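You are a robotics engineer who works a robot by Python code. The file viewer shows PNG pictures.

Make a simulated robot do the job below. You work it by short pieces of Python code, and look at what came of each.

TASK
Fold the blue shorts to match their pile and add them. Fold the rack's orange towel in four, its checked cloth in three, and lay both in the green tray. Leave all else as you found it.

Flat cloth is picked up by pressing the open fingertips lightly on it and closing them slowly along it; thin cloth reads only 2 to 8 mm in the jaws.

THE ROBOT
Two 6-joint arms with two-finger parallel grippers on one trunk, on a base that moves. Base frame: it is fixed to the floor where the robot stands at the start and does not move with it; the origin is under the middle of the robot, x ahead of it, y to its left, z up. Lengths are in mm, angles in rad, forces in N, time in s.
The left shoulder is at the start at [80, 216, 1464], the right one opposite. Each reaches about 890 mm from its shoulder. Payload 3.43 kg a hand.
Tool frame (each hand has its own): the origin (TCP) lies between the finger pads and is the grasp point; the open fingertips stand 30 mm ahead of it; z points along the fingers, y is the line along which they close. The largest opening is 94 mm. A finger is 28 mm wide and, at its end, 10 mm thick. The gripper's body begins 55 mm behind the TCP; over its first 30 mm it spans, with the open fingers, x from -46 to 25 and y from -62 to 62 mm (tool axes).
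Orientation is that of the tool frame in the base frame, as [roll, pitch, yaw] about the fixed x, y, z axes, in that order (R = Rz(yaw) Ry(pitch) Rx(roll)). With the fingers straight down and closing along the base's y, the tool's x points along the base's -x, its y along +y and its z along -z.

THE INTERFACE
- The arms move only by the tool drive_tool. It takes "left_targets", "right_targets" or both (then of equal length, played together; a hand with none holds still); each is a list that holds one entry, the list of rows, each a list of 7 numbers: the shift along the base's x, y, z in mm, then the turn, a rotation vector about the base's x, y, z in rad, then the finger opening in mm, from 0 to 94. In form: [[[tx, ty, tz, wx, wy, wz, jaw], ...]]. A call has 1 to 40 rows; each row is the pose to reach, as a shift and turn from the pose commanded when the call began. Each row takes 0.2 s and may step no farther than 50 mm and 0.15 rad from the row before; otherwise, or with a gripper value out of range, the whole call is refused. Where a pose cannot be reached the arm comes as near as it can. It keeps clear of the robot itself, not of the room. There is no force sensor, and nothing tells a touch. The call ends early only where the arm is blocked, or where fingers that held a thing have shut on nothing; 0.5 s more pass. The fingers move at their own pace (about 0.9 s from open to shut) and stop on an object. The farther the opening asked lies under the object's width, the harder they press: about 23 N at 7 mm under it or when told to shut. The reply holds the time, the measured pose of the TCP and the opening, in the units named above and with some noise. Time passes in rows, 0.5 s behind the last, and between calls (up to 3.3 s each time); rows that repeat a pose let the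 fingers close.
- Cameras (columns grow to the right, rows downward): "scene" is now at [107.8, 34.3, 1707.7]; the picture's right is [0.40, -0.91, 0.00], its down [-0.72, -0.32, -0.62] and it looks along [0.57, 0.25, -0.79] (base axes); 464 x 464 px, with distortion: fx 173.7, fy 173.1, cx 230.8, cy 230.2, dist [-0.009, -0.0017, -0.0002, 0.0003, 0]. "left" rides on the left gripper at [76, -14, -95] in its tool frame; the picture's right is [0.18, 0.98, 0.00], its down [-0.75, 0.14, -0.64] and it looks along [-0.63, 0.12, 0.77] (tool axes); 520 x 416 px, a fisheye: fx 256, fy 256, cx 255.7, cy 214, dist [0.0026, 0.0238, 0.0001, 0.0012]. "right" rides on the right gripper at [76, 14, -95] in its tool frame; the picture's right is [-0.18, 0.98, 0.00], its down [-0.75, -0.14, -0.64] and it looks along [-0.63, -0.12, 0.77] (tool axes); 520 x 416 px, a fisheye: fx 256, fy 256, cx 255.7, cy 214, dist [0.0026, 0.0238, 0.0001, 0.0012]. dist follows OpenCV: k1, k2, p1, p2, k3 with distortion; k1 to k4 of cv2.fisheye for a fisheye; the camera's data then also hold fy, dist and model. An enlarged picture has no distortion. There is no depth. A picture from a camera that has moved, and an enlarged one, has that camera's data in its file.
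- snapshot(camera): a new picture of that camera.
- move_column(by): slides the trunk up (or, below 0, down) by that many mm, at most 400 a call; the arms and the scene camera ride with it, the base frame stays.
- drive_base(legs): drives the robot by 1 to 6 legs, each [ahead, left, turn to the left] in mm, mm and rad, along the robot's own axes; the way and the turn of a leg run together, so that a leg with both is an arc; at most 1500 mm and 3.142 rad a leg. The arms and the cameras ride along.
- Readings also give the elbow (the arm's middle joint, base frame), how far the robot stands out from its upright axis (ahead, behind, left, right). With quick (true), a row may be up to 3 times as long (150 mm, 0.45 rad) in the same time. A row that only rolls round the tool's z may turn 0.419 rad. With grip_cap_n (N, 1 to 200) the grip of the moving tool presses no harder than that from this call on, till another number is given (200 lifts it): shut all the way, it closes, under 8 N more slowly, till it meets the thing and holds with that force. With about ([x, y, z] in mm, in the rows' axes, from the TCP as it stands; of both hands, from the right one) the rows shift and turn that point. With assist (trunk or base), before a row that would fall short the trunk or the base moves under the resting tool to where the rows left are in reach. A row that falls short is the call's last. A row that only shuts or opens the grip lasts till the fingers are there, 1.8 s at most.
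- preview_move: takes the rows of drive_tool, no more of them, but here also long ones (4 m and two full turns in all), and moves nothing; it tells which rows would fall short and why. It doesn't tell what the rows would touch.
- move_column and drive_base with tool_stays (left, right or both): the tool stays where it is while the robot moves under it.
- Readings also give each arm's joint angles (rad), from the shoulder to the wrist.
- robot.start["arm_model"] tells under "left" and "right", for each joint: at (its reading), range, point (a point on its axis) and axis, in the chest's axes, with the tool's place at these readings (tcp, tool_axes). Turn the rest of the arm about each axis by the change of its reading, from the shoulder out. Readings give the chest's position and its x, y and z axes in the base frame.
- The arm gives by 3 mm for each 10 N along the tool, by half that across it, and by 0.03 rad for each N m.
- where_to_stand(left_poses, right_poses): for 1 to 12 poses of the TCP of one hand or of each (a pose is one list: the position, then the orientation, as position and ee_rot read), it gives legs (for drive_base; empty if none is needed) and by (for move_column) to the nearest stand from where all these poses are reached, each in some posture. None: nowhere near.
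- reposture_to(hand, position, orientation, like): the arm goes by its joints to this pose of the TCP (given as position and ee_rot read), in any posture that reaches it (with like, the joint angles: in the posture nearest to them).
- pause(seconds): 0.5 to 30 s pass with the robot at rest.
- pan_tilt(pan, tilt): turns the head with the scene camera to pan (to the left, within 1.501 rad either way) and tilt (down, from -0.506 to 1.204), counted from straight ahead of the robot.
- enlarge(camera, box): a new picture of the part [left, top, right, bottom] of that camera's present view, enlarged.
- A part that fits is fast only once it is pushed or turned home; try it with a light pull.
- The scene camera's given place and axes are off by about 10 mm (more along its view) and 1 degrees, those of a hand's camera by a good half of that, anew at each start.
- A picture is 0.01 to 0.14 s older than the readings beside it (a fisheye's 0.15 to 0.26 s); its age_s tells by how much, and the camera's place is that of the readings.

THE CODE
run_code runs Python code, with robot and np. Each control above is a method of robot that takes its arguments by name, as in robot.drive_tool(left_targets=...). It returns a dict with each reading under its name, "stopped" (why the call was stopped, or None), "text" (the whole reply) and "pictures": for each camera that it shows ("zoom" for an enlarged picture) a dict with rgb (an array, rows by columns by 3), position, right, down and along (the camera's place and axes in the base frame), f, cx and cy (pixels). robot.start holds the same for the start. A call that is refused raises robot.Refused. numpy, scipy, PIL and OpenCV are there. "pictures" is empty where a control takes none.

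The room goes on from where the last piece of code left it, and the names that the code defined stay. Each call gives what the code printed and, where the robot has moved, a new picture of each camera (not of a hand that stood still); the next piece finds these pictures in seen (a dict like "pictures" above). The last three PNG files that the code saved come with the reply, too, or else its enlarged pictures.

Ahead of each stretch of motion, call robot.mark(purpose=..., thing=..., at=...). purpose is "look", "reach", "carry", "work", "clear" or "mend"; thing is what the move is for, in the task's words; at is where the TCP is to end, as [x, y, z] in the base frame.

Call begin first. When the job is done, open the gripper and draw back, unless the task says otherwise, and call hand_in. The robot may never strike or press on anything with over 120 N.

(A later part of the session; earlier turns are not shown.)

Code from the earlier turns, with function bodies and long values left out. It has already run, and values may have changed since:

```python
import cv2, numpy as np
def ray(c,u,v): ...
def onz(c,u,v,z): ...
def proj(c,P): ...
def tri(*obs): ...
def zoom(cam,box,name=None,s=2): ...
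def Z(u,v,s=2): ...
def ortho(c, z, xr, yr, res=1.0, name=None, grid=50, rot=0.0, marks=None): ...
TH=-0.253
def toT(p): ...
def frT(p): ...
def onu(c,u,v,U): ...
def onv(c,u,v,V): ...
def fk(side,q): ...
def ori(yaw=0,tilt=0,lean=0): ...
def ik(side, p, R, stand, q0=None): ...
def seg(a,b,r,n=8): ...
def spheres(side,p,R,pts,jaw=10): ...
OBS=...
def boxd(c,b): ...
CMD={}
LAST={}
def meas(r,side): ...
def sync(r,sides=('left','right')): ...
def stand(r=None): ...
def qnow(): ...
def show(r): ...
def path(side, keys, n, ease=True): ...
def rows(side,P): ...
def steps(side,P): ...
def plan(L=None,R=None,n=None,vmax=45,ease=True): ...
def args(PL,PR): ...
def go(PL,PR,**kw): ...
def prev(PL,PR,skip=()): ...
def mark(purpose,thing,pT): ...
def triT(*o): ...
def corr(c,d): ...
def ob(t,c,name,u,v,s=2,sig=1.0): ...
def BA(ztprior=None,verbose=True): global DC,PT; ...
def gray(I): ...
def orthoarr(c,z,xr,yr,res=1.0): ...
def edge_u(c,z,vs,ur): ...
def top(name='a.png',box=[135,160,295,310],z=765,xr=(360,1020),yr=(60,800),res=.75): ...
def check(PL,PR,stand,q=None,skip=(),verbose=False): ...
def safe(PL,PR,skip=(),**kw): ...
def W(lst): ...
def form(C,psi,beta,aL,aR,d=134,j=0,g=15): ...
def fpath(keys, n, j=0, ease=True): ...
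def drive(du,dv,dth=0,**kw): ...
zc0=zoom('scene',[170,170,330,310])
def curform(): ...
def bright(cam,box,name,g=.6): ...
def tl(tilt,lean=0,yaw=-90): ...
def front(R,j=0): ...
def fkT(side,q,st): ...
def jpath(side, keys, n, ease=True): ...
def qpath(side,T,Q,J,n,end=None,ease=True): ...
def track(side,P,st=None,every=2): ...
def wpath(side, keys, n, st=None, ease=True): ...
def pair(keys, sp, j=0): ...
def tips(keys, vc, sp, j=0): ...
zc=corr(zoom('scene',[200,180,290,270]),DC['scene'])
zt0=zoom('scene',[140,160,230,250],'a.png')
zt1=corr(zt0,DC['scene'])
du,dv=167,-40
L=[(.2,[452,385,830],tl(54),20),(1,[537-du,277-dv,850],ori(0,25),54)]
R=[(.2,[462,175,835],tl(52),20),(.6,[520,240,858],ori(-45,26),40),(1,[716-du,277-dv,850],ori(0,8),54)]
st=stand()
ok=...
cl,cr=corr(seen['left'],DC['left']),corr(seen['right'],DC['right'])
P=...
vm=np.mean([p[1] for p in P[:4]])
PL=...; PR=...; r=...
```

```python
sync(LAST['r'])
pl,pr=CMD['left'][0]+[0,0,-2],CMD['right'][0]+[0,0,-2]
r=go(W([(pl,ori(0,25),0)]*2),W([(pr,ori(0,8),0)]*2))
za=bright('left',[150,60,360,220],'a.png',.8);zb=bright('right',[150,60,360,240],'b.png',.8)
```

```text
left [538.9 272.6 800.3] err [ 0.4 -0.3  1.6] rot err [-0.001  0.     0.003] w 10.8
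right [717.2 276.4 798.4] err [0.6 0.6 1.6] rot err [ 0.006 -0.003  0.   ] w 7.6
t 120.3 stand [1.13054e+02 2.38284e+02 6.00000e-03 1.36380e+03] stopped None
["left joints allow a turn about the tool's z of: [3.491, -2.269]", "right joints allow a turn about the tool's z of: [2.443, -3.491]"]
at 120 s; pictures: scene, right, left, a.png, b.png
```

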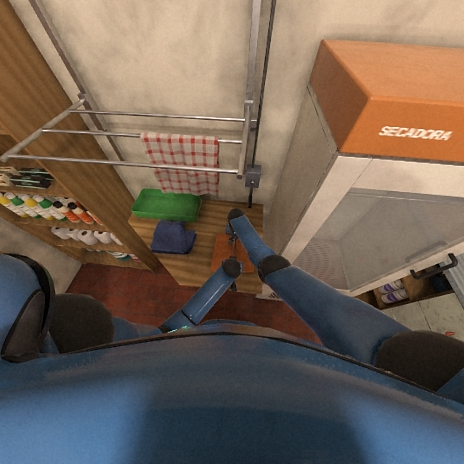

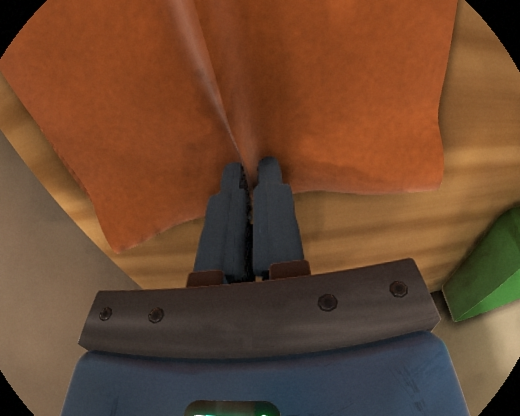

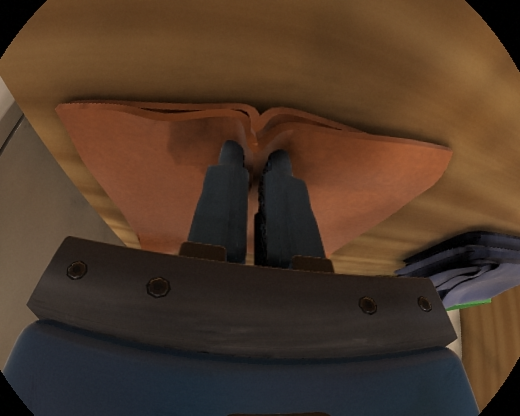

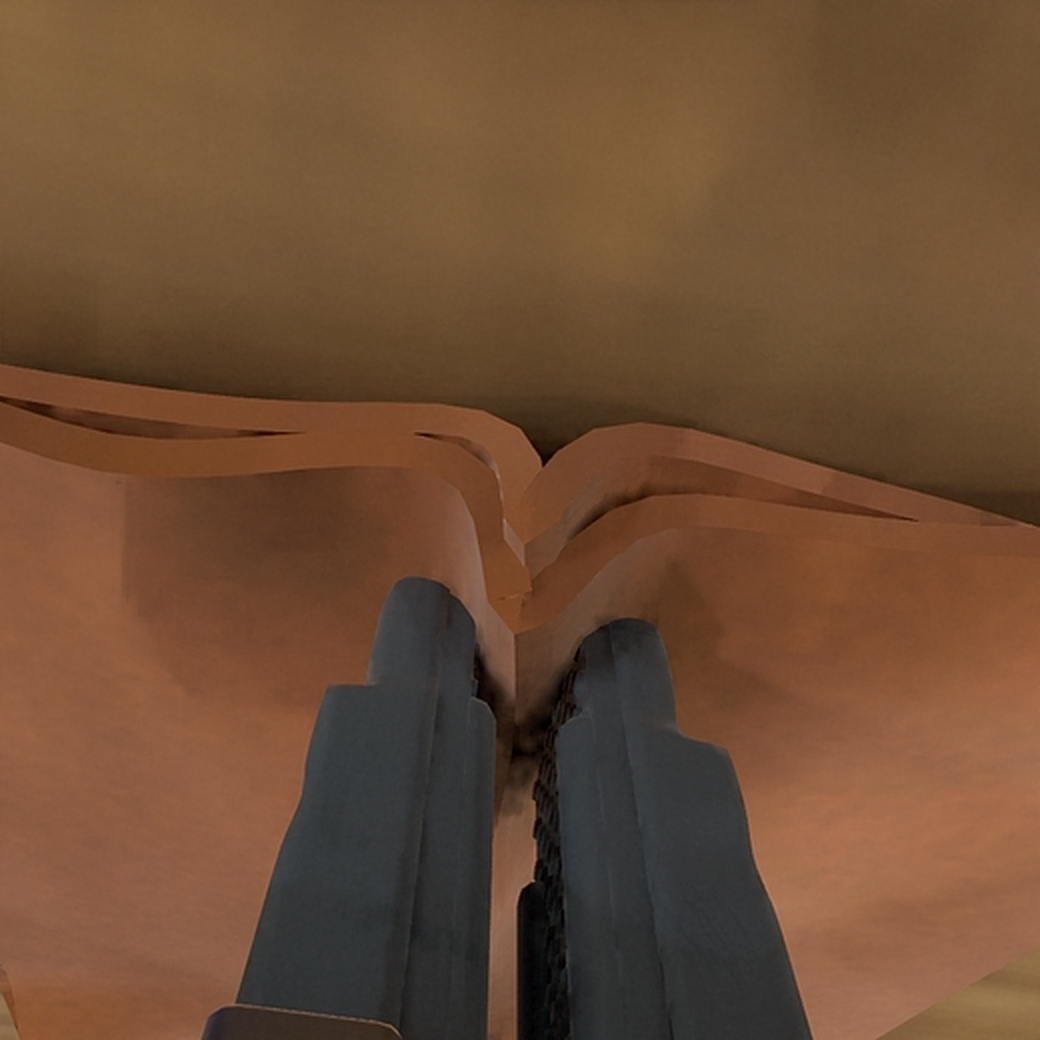

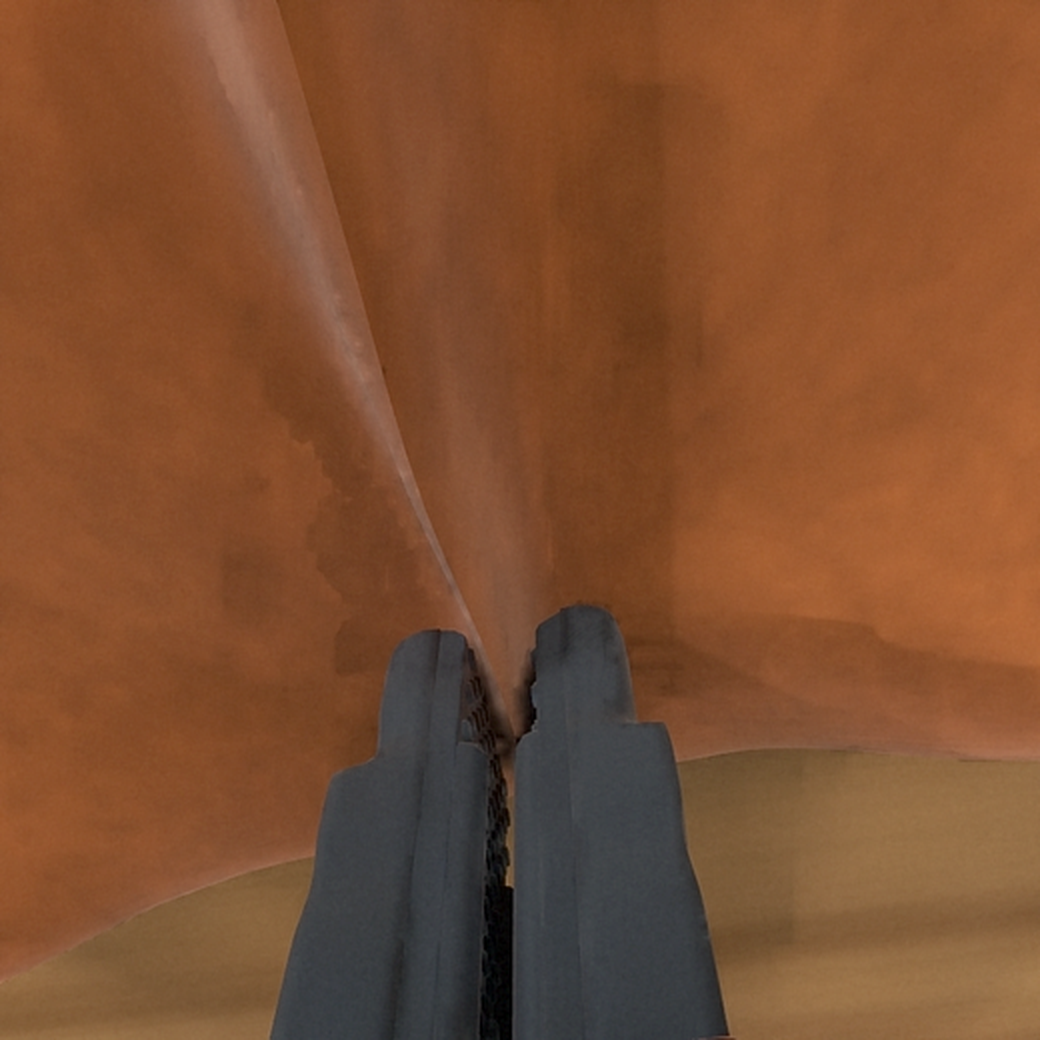

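```python
C,d=curform();print(C,d)
mark('carry','orange towel',[690,330,970])
lift=[(0,*C,0,0,25,8,d),(.25,C[0]+3,C[1]-3,868,-6,2,25,8,d),(.55,655,255,925,-40,22,25,8,d),(1,700,238,965,-90,65,20,3,d)]
PL,PR=fpath(lift,22);print(steps('left',PL),steps('right',PR))
r=safe(PL,PR)
if r: za=bright('left',[40,0,400,280],'a.png',.8);zb=bright('right',[40,0,400,280],'b.png',.8);zc=bright('scene',[185,175,305,295],'c.png',.8)
```

```text
[631.81289536 274.37877128 783.52568108] 173.92680939029134
(np.float64(14.674486809911542), 0.1559829763305709) (np.float64(17.832725915562047), 0.1559829763305709)
  near: {('L', 'R'): (22, 'wrist-fore', 3), ('right', 'check'): (27, 'wrist', 4), ('right', 'dryer'): (7, 'fore', 13)}
rows 22 every row is in reach
Traceback (most recent call last):
  File "code63", line 6, in <module>
    r=safe(PL,PR)
  File "code25", line 31, in safe
    if ok and pv.strip().startswith('every row'): return go(PL,PR,**kw)
                                                         ~~^^^^^^^^^^^^
  File "code10", line 49, in go
    r=robot.drive_tool(**args(PL,PR),**kw)
Refused: row 10 steps farther than a row can; nothing moved
at 120 s; pictures: scene
```

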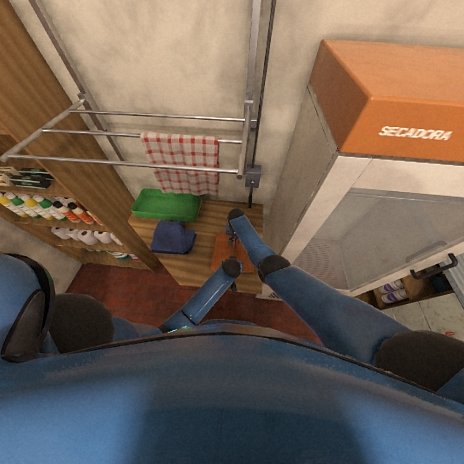

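```python
lift=[(0,*C,0,0,25,8,d),(.25,C[0]+3,C[1],868,-6,2,25,8,d),(.57,650,278,925,-40,22,25,8,d),(1,690,278,965,-90,65,20,3,d)]
PL,PR=fpath(lift,24);print(steps('left',PL),steps('right',PR))
r=safe(PL,PR)
if r: za=bright('left',[40,0,400,280],'a.png',.8);zb=bright('right',[40,0,400,280],'b.png',.8);zc=bright('scene',[175,165,295,285],'c.png',.8)
```

```text
(np.float64(14.209205848731976), 0.13477750127929813) (np.float64(13.184317245464738), 0.13477750127929822)
  near: {('L', 'R'): (22, 'wrist-fore', 3), ('right', 'check'): (25, 'wrist', 4), ('right', 'dryer'): (31, 'fore', 15)}
rows 24 every row is in reach
left [678.  370.5 969.2] err [ 0.8  0.4 -1.8] rot err [-0.    -0.001  0.001] w 8.8
right [677.4 192.1 969.2] err [ 1.   0.2 -2.1] rot err [ 0.003 -0.002  0.001] w 6.2
t 125.6 stand [1.15309e+02 2.38351e+02 6.00000e-03 1.36370e+03] stopped None
["left joints allow a turn about the tool's z of: [1.047, -4.887]", "right joints allow a turn about the tool's z of: [0.698, -5.236]"]
at 126 s; pictures: scene, right, left, a.png, b.png, c.png
```

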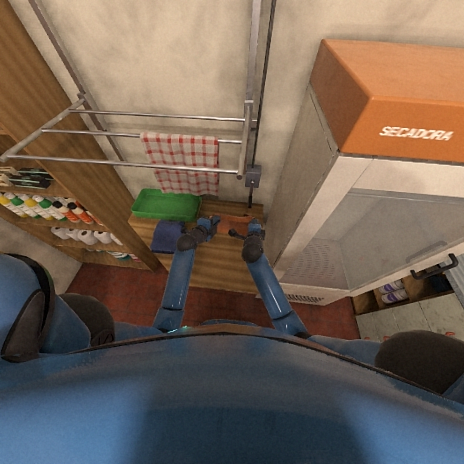

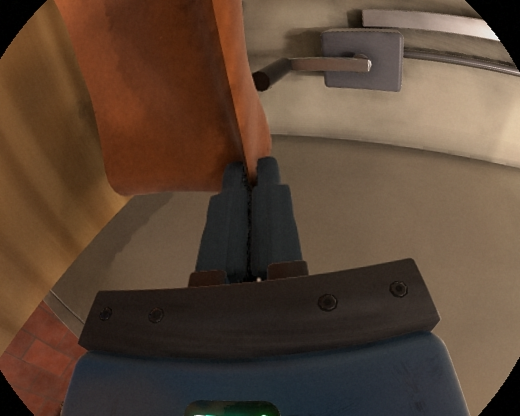

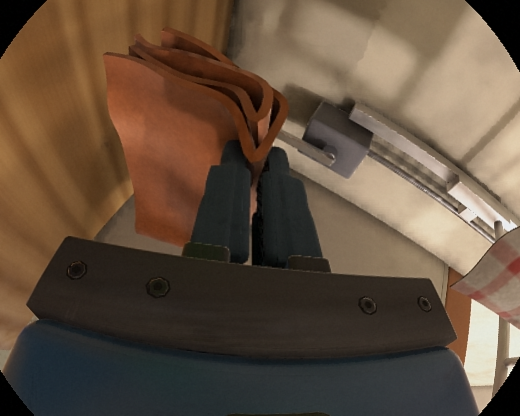

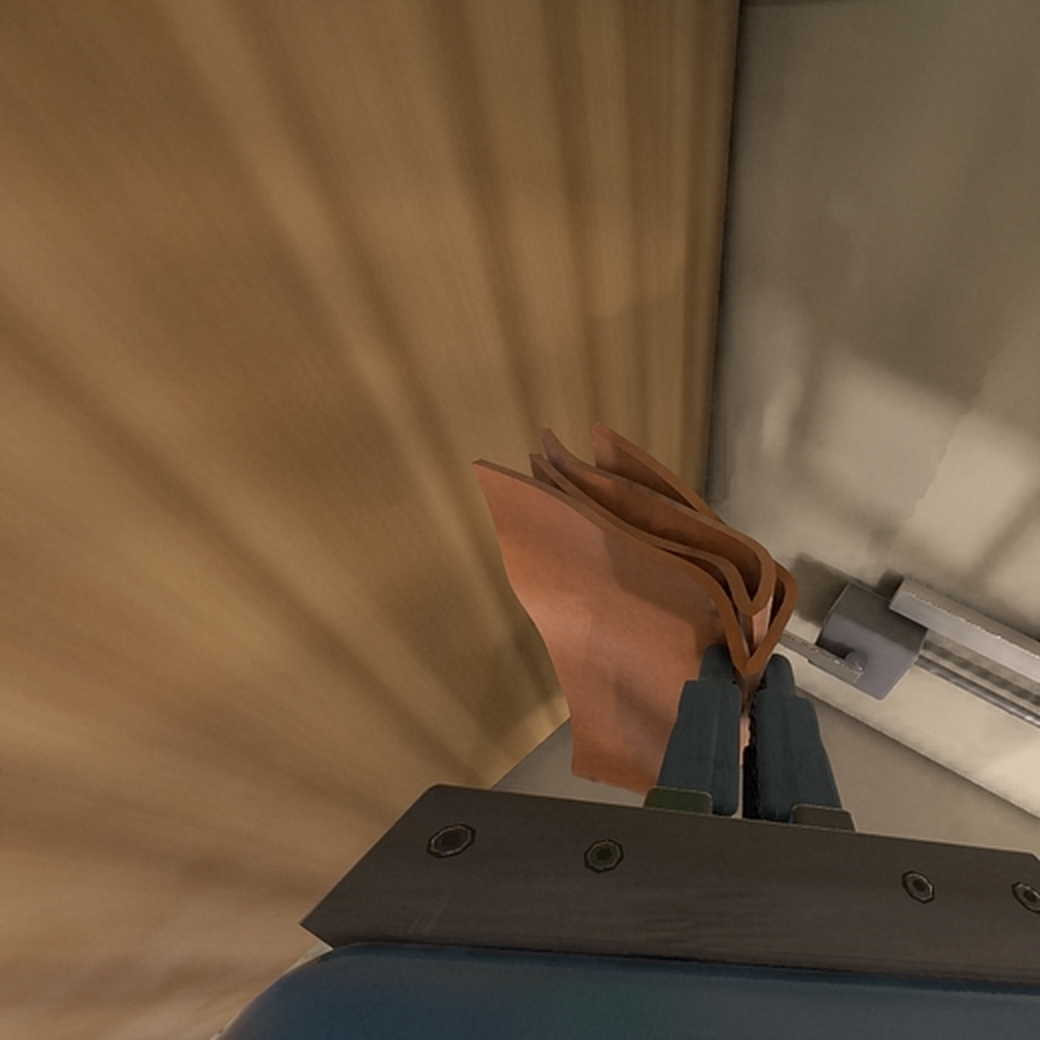

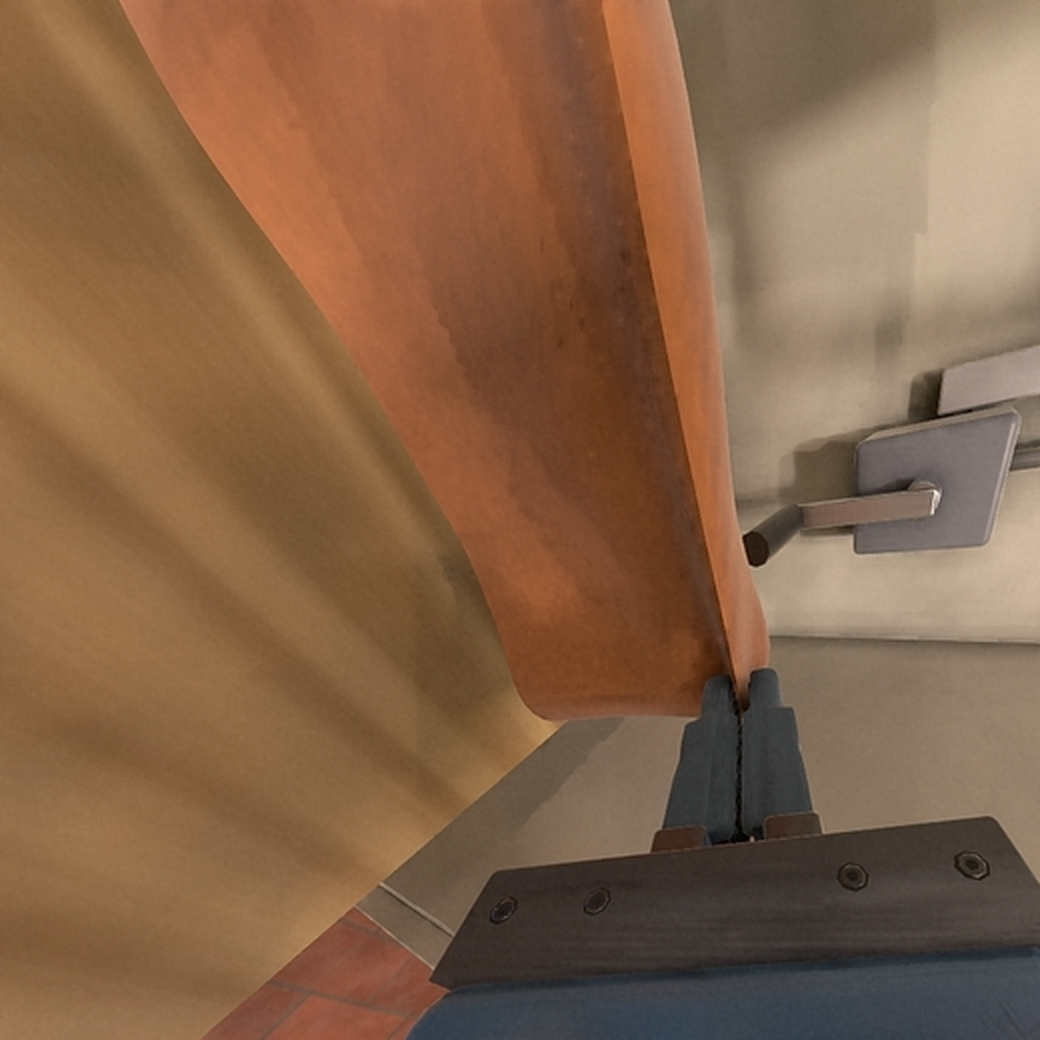

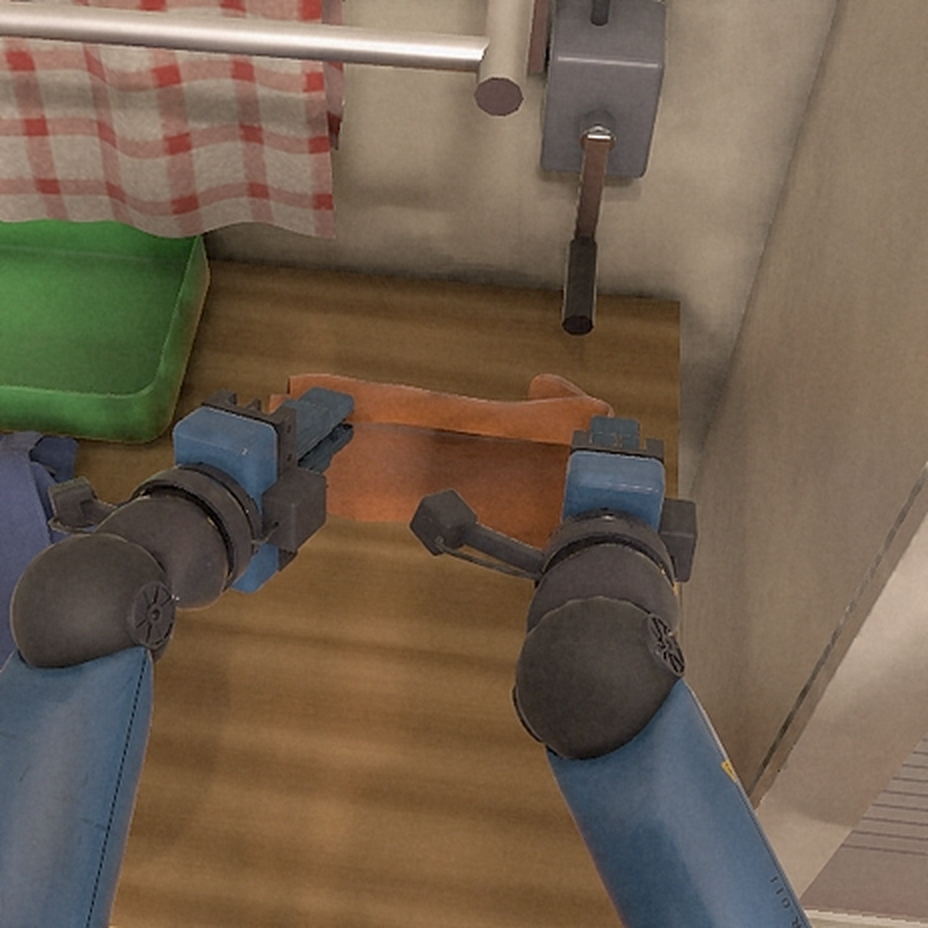

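```python
print(triT((za,*Z(572,774)),(zb,*Z(530,708))),[onv(za,*Z(*p),400) for p in ((473,462),(530,455),(545,428),(598,424))])
OBS['tray']=([798,520,760],[803,907,825]);OBS['trayF']=([988,520,760],[993,907,825]);OBS['trayL']=([798,902,760],[993,907,825]);OBS['trayR']=([798,520,760],[993,525,825])
mark('carry','orange towel',[732,800,970])
r=drive(55,430)
C,d=curform();print(C,d)
K=[(0,*C,-90,65,20,3,d),(.3,880,708,962,-90,60,20,3,d),(.5,940,708,915,-90,50,20,3,d),(.62,941,708,872,-90,42,20,3,d),(.8,910,708,838,-90,36,20,3,d),(1,880,708,812,-90,34,20,3,d)]
PL,PR=fpath(K,18);print(steps('left',PL),steps('right',PR))
check(PL,PR,stand(),qnow(),verbose=True);print(robot.preview_move(**args(PL,PR))['text'][:600])
za=bright('left',[40,0,400,280],'a.png',.8);zc=bright('scene',[175,165,295,285],'c.png',.8)
```

```text
(array([678.2, 190.6, 846.2]), [0.2, 0.2]) [array([695.5, 400. , 856. ]), array([711.9, 400. , 862.2]), array([730.4, 400. , 850.9]), array([749.3, 400. , 858.6])]
left [732.7 804.  969.1] err [0. 0. 0.] rot err [0. 0. 0.] w 8.8
right [731.9 625.5 969.2] err [0. 0. 0.] rot err [0. 0. 0.] w 6.2
t 129.8 stand [1.69558e+02 6.71726e+02 1.00000e-02 1.36370e+03] stopped None
[745.47714469 711.83126251 962.98836187] 174.13118766993335
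(np.float64(29.837228170706574), 0.08341459909121879) (np.float64(29.835732075919104), 0.08341459909121873)
  left 0 [-0.05 -0.06  0.    1.91  0.46 -0.76 -1.89] elbow [ 262.  887. 1000.]
  right 0 [-0.51  0.03  0.    1.83 -0.67 -0.91  2.27] elbow [ 292.  480. 1003.]
  left 17 [-0.04  0.51  0.    0.92  0.44 -0.87 -1.83] elbow [ 456.  881. 1065.]
  right 17 [-0.32  0.57  0.    0.85 -0.3  -0.89  2.05] elbow [ 466.  531. 1079.]
  near: {('right', 'check'): (-17, 'fore', 8), ('left', 'tray'): (6, 'body', 17), ('right', 'tray'): (14, 'body', 17), ('right', 'pile'): (13, 'body', 17), ('left', 'trayL'): (23, 'cam', 17)}
every row is in reach
at 130 s; pictures: scene, right, left, a.png, c.png
```

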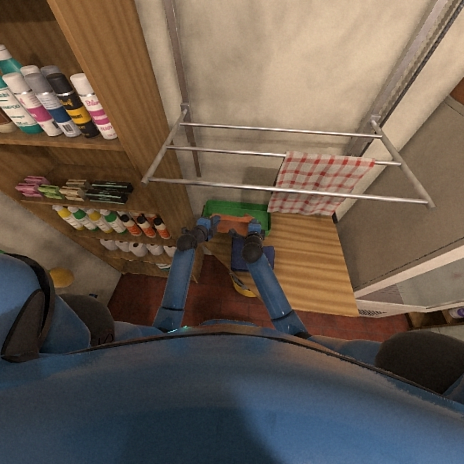

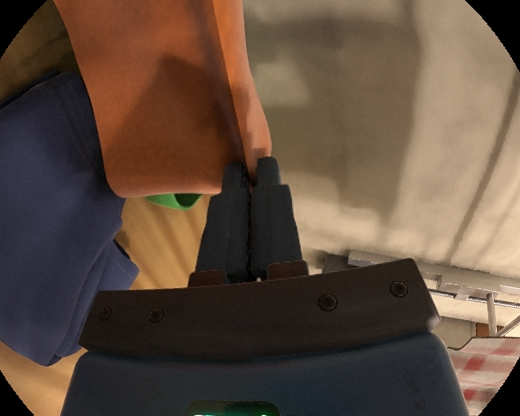

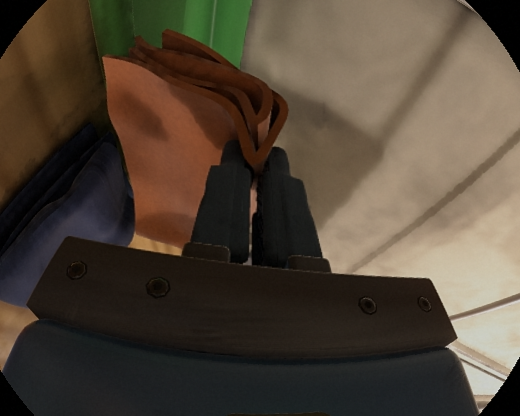

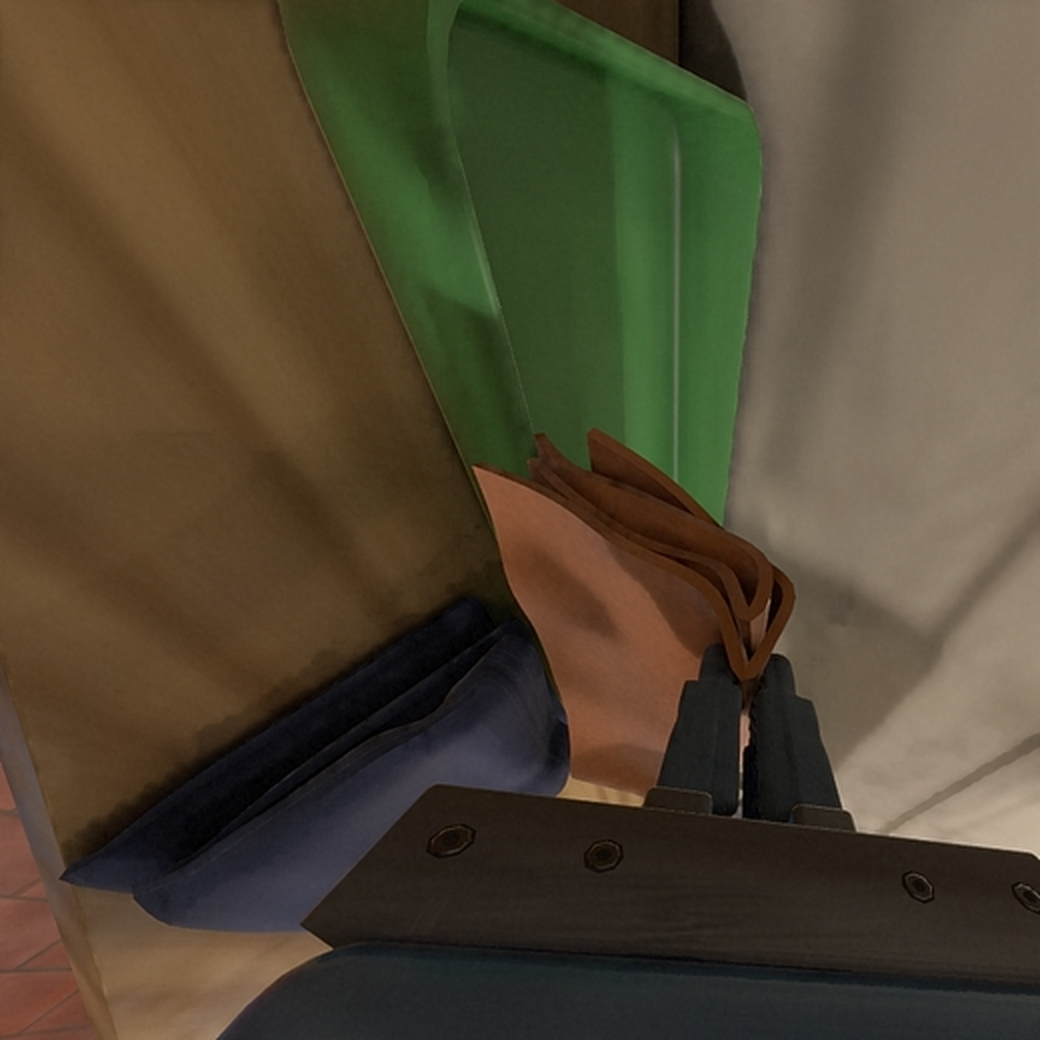

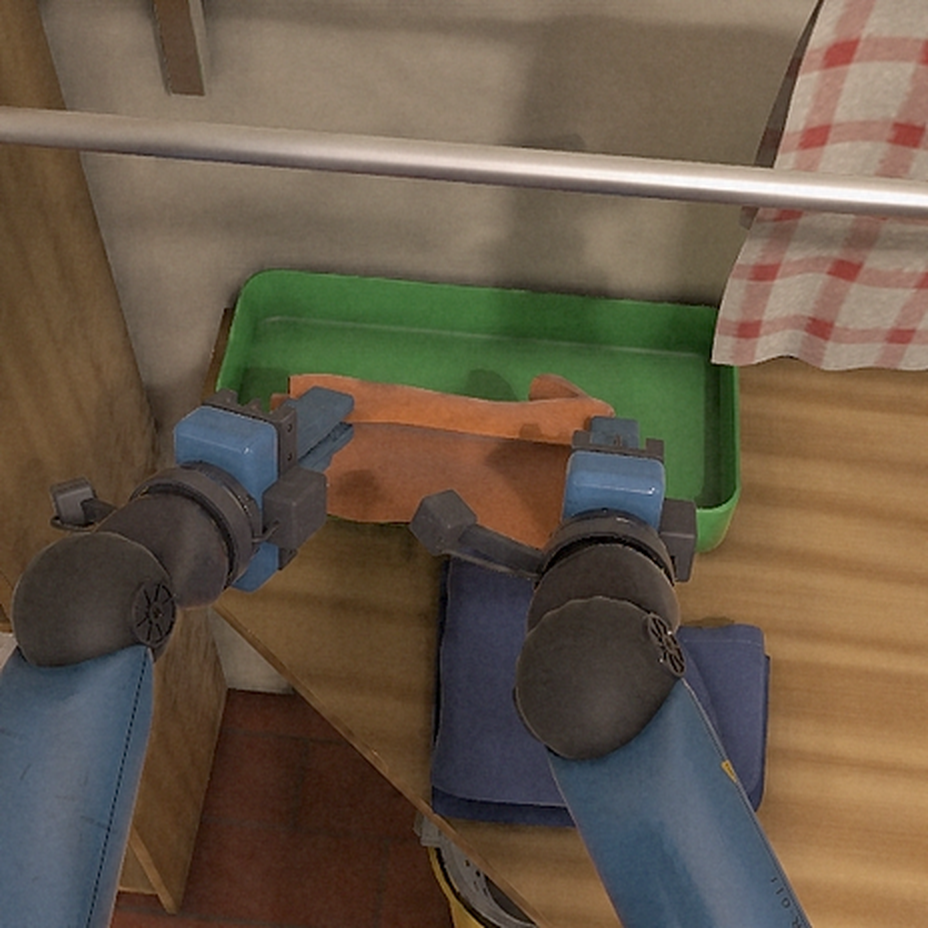

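```python
V=724
K=[(0,*C,-90,65,20,3,d),(.28,870,V,950,-90,68,18,0,d),(.42,922,V,915,-90,66,17,0,d),(.56,968,V,882,-90,58,16,0,d),(.64,962,V,866,-90,52,16,0,d),(.82,918,V,838,-90,40,16,0,d),(1,882,V,815,-90,30,16,0,d)]
PL,PR=fpath(K,22);print(steps('left',PL),steps('right',PR))
mark('carry','orange towel',PL[-1][0])
r=safe(PL,PR)
if r: za=bright('left',[80,0,400,260],'a.png',.7);zb=bright('right',[80,0,400,260],'b.png',.7);zc=bright('scene',[190,175,280,265],'c.png',.8)
```

```text
(np.float64(27.070703476836904), 0.07124222535434696) (np.float64(27.107624090083714), 0.07124221821901182)
  near: {('right', 'check'): (-1, 'fore', 13), ('left', 'shelf'): (33, 'cam', 6), ('left', 'tray'): (17, 'body', 21), ('right', 'tray'): (23, 'body', 21), ('right', 'pile'): (24, 'body', 21)}
rows 22 every row is in reach
NOT MOVED
at 130 s; pictures: scene
```

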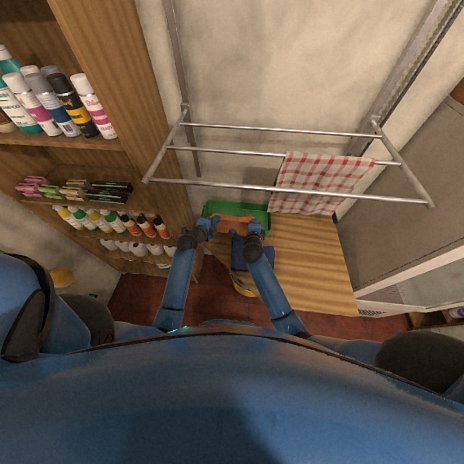

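```python
V=730
K=[(0,*C,-90,65,20,3,d),(.28,870,V,950,-90,69,18,0,d),(.42,922,V,915,-90,69,17,0,d),(.56,967,V,882,-90,63,16,0,d),(.64,961,V,866,-90,57,16,0,d),(.82,918,V,838,-90,43,16,0,d),(1,882,V-3,815,-90,30,16,0,d)]
PL,PR=fpath(K,22)
r=safe(PL,PR)
if r: za=bright('left',[80,0,400,260],'a.png',.7);zb=bright('right',[80,0,400,260],'b.png',.7);zc=bright('scene',[190,175,280,265],'c.png',.8)
```

```text
near: {('right', 'check'): (15, 'fore', 21), ('left', 'shelf'): (27, 'cam', 6), ('left', 'tray'): (17, 'body', 21), ('right', 'tray'): (23, 'body', 21), ('right', 'pile'): (24, 'body', 21)}
rows 22 every row is in reach
left [874.5 816.7 827.8] err [-0.3 -1.5  0.3] rot err [ 0.002 -0.002  0.   ] w 8.4
right [874.3 638.8 827.6] err [-0.2 -1.1 -0.4] rot err [-0.002  0.     0.001] w 6.2
t 134.7 stand [1.69787e+02 6.70442e+02 1.00000e-02 1.36370e+03] stopped None
["left joints allow a turn about the tool's z of: [1.222, -4.712]", "right joints allow a turn about the tool's z of: [0.873, -4.887]"]
at 135 s; pictures: scene, right, left, a.png, b.png, c.png
```

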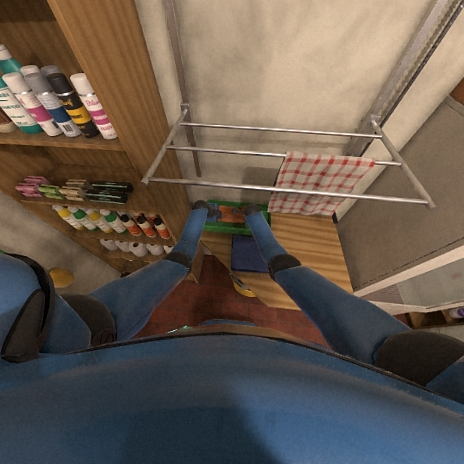

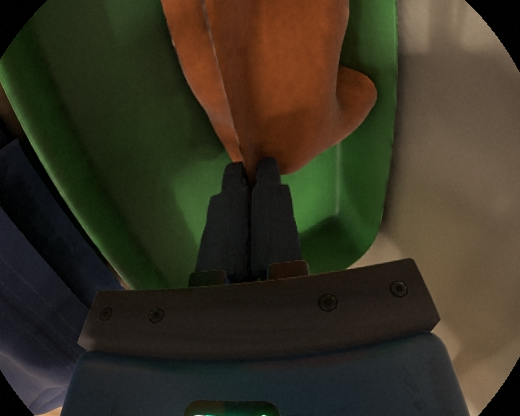

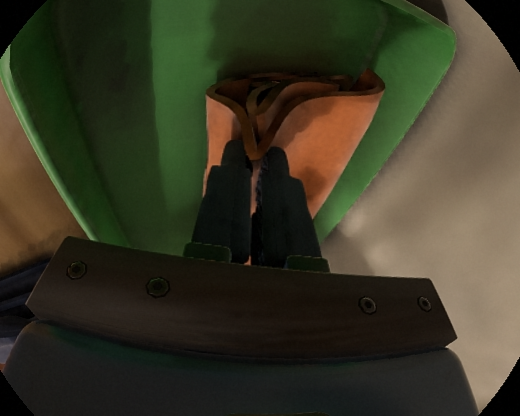

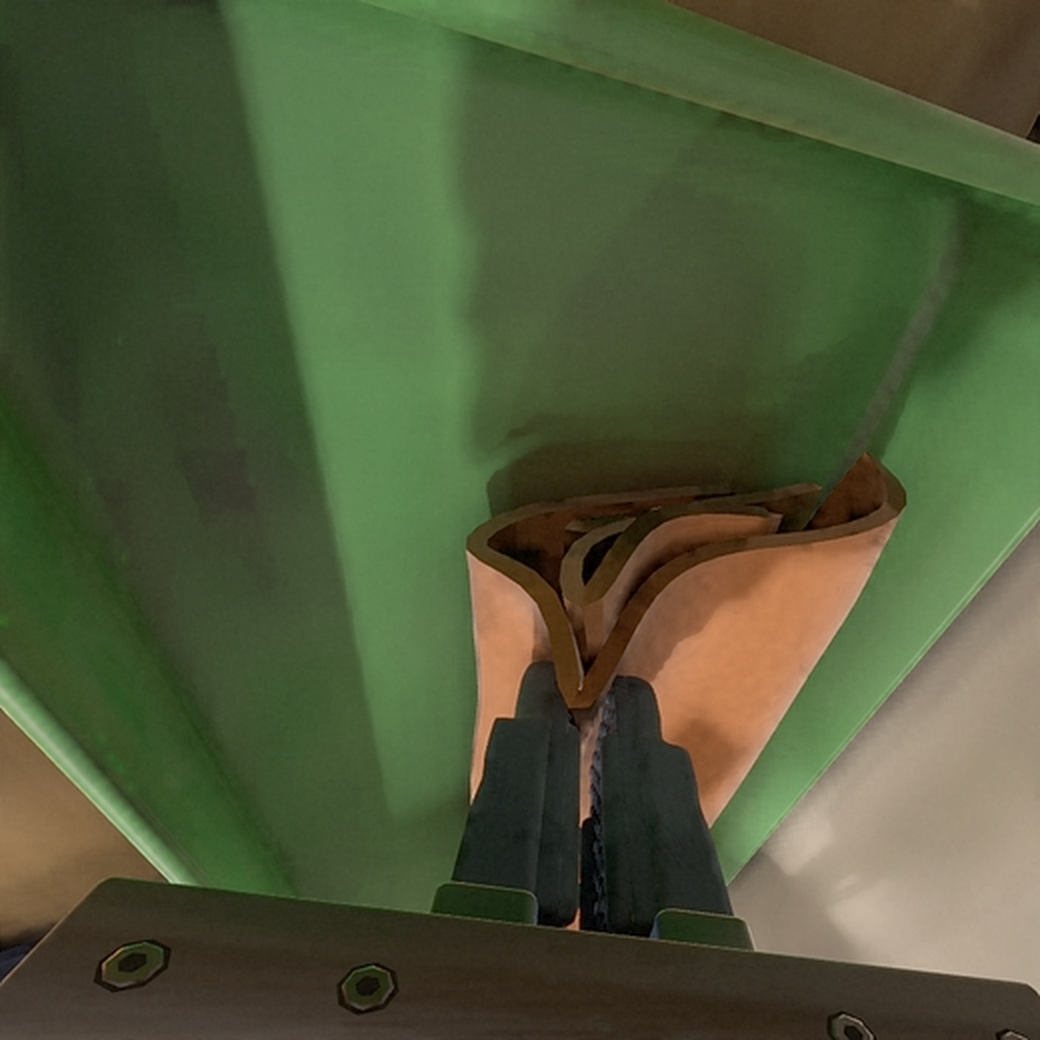

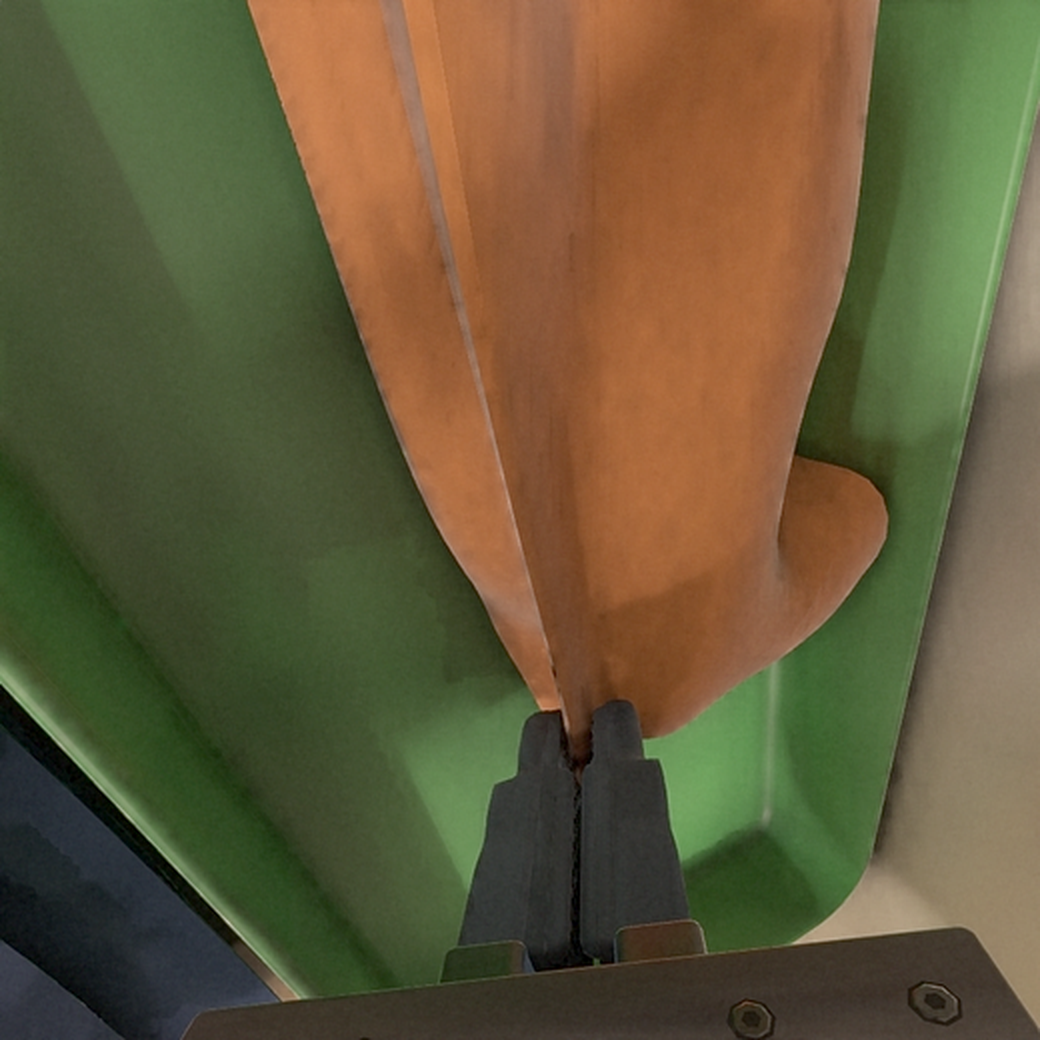

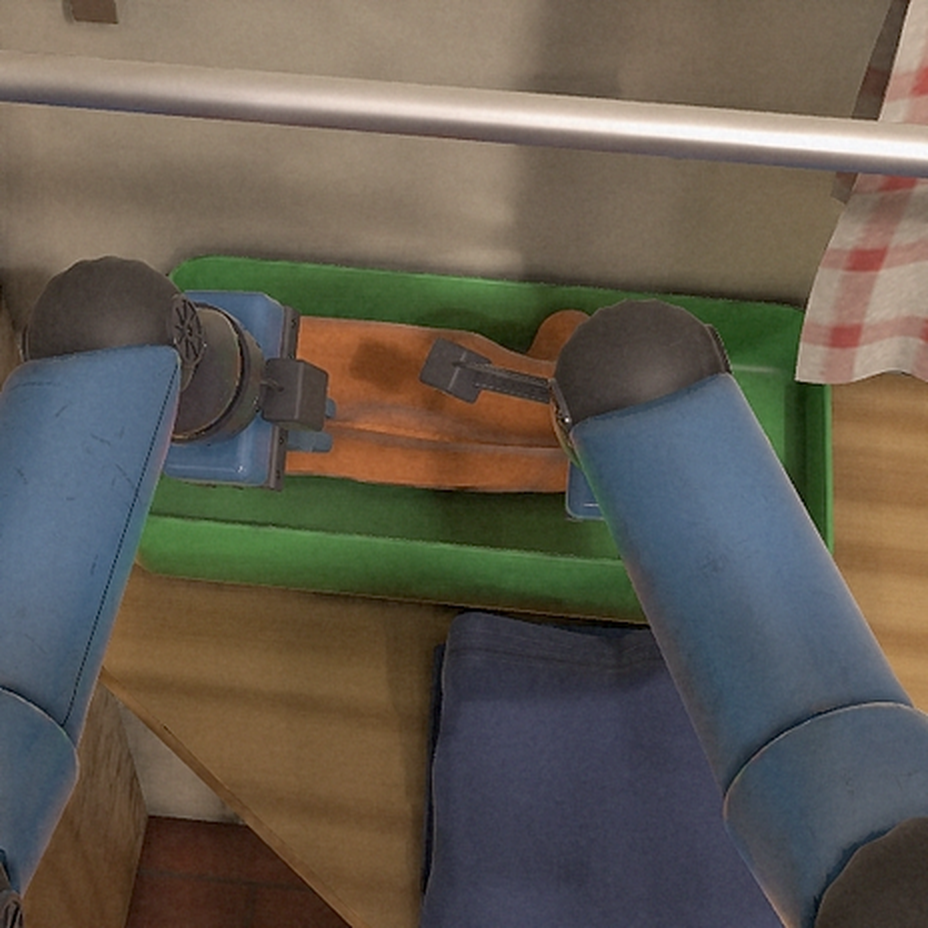

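```python
for V in (843,852):
    print([tuple(onv(za,*Z(*p),V)[[0,2]].round()) for p in [(578,705),(545,590),(470,548),(520,510),(620,493),(728,490),(820,488),(866,456),(903,505),(880,530),(700,555),(620,630)]])
print(triT((zb,*Z(888,515)),(zc,*Z(570,312))))
ortho(zc,775,(780,1020),(500,920),.45,'a.png',grid=25,rot=TH)
```

```text
[(np.float64(869.0), np.float64(828.0)), (np.float64(877.0), np.float64(797.0)), (np.float64(867.0), np.float64(781.0)), (np.float64(884.0), np.float64(768.0)), (np.float64(913.0), np.float64(764.0)), (np.float64(947.0), np.float64(766.0)), (np.float64(981.0), np.float64(768.0)), (np.float64(1019.0), np.float64(750.0)), (np.float64(1006.0), np.float64(780.0)), (np.float64(984.0), np.float64(791.0)), (np.float64(919.0), np.float64(792.0)), (np.float64(886.0), np.float64(812.0))]
[(np.float64(863.0), np.float64(836.0)), (np.float64(870.0), np.float64(809.0)), (np.float64(862.0), np.float64(796.0)), (np.float64(876.0), np.float64(785.0)), (np.float64(901.0), np.float64(781.0)), (np.float64(930.0), np.float64(782.0)), (np.float64(960.0), np.float64(784.0)), (np.float64(992.0), np.float64(769.0)), (np.float64(981.0), np.float64(794.0)), (np.float64(962.0), np.float64(804.0)), (np.float64(906.0), np.float64(805.0)), (np.float64(878.0), np.float64(822.0))]
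(array([992. , 669.5, 806.3]), [2.0, 2.0])
at 135 s; pictures: a.png
```

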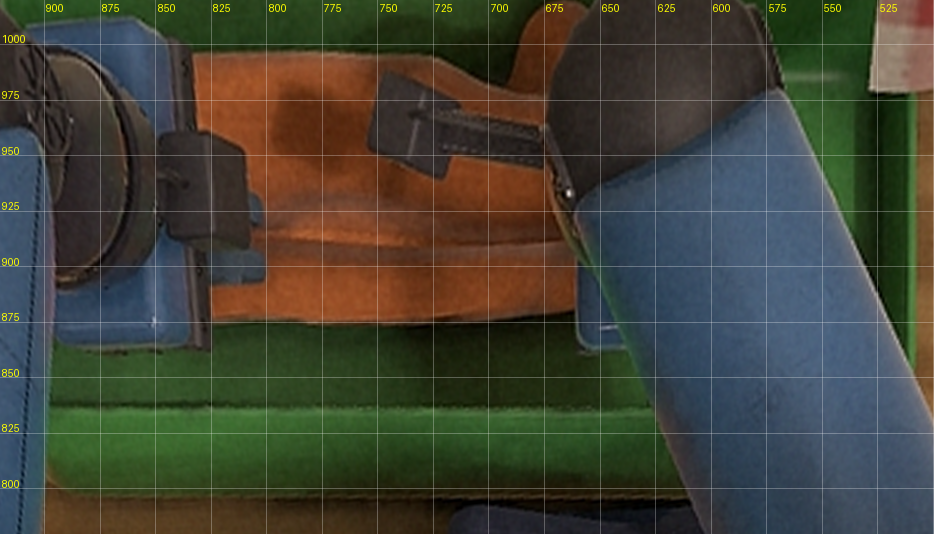

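```python
C,d=curform()
K=[(0,*C,-90,30,16,0,d),(.55,858,727,811,-90,21,16,0,d),(1,841,727,802,-90,14,16,0,d)]
PL,PR=fpath(K,6)
mark('carry','orange towel',PL[-1][0])
r=safe(PL,PR)
if r: za=bright('left',[140,0,440,240],'a.png',.7);zb=bright('right',[140,0,440,240],'b.png',.7);zc=bright('scene',[190,175,280,265],'c.png',.8)
```

```text
near: {('left', 'tray'): (20, 'body', 0), ('left', 'shelf'): (33, 'cam', 5), ('right', 'check'): (-3, 'fore', 5), ('right', 'tray'): (26, 'body', 0), ('right', 'pile'): (26, 'body', 0)}
rows 6 every row is in reach
NOT MOVED
at 135 s; pictures: scene
```

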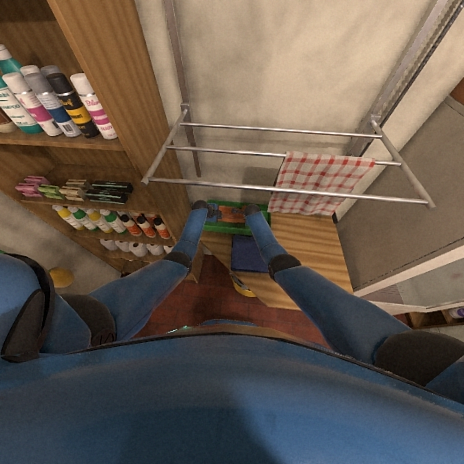

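```python
K=[(0,*C,-90,30,16,0,d),(.55,859,728,810,-90,23,16,0,d),(1,843,729,801,-90,19,16,0,d)]
PL,PR=fpath(K,6)
r=safe(PL,PR)
if r: za=bright('left',[140,0,440,240],'a.png',.7);zb=bright('right',[140,0,440,240],'b.png',.7);zc=bright('scene',[190,175,280,265],'c.png',.8)
```

```text
near: {('left', 'tray'): (19, 'body', 0), ('left', 'shelf'): (31, 'cam', 5), ('right', 'check'): (11, 'fore', 2), ('right', 'tray'): (25, 'body', 0), ('right', 'pile'): (24, 'body', 5), ('left', 'trayL'): (34, 'cam', 5)}
rows 6 every row is in reach
left [838.8 819.1 816.9] err [ 0.5 -1.1  2.3] rot err [-0.006 -0.008 -0.   ] w 8.6
right [838.1 641.5 816.4] err [-0.  -0.4  1.2] rot err [ 0.    -0.005  0.001] w 7.2
t 136.7 stand [1.68865e+02 6.70411e+02 1.00000e-02 1.36380e+03] stopped None
["left joints allow a turn about the tool's z of: [1.222, -4.538]", "right joints allow a turn about the tool's z of: [1.047, -4.887]"]
at 137 s; pictures: scene, right, left, a.png, b.png, c.png
```

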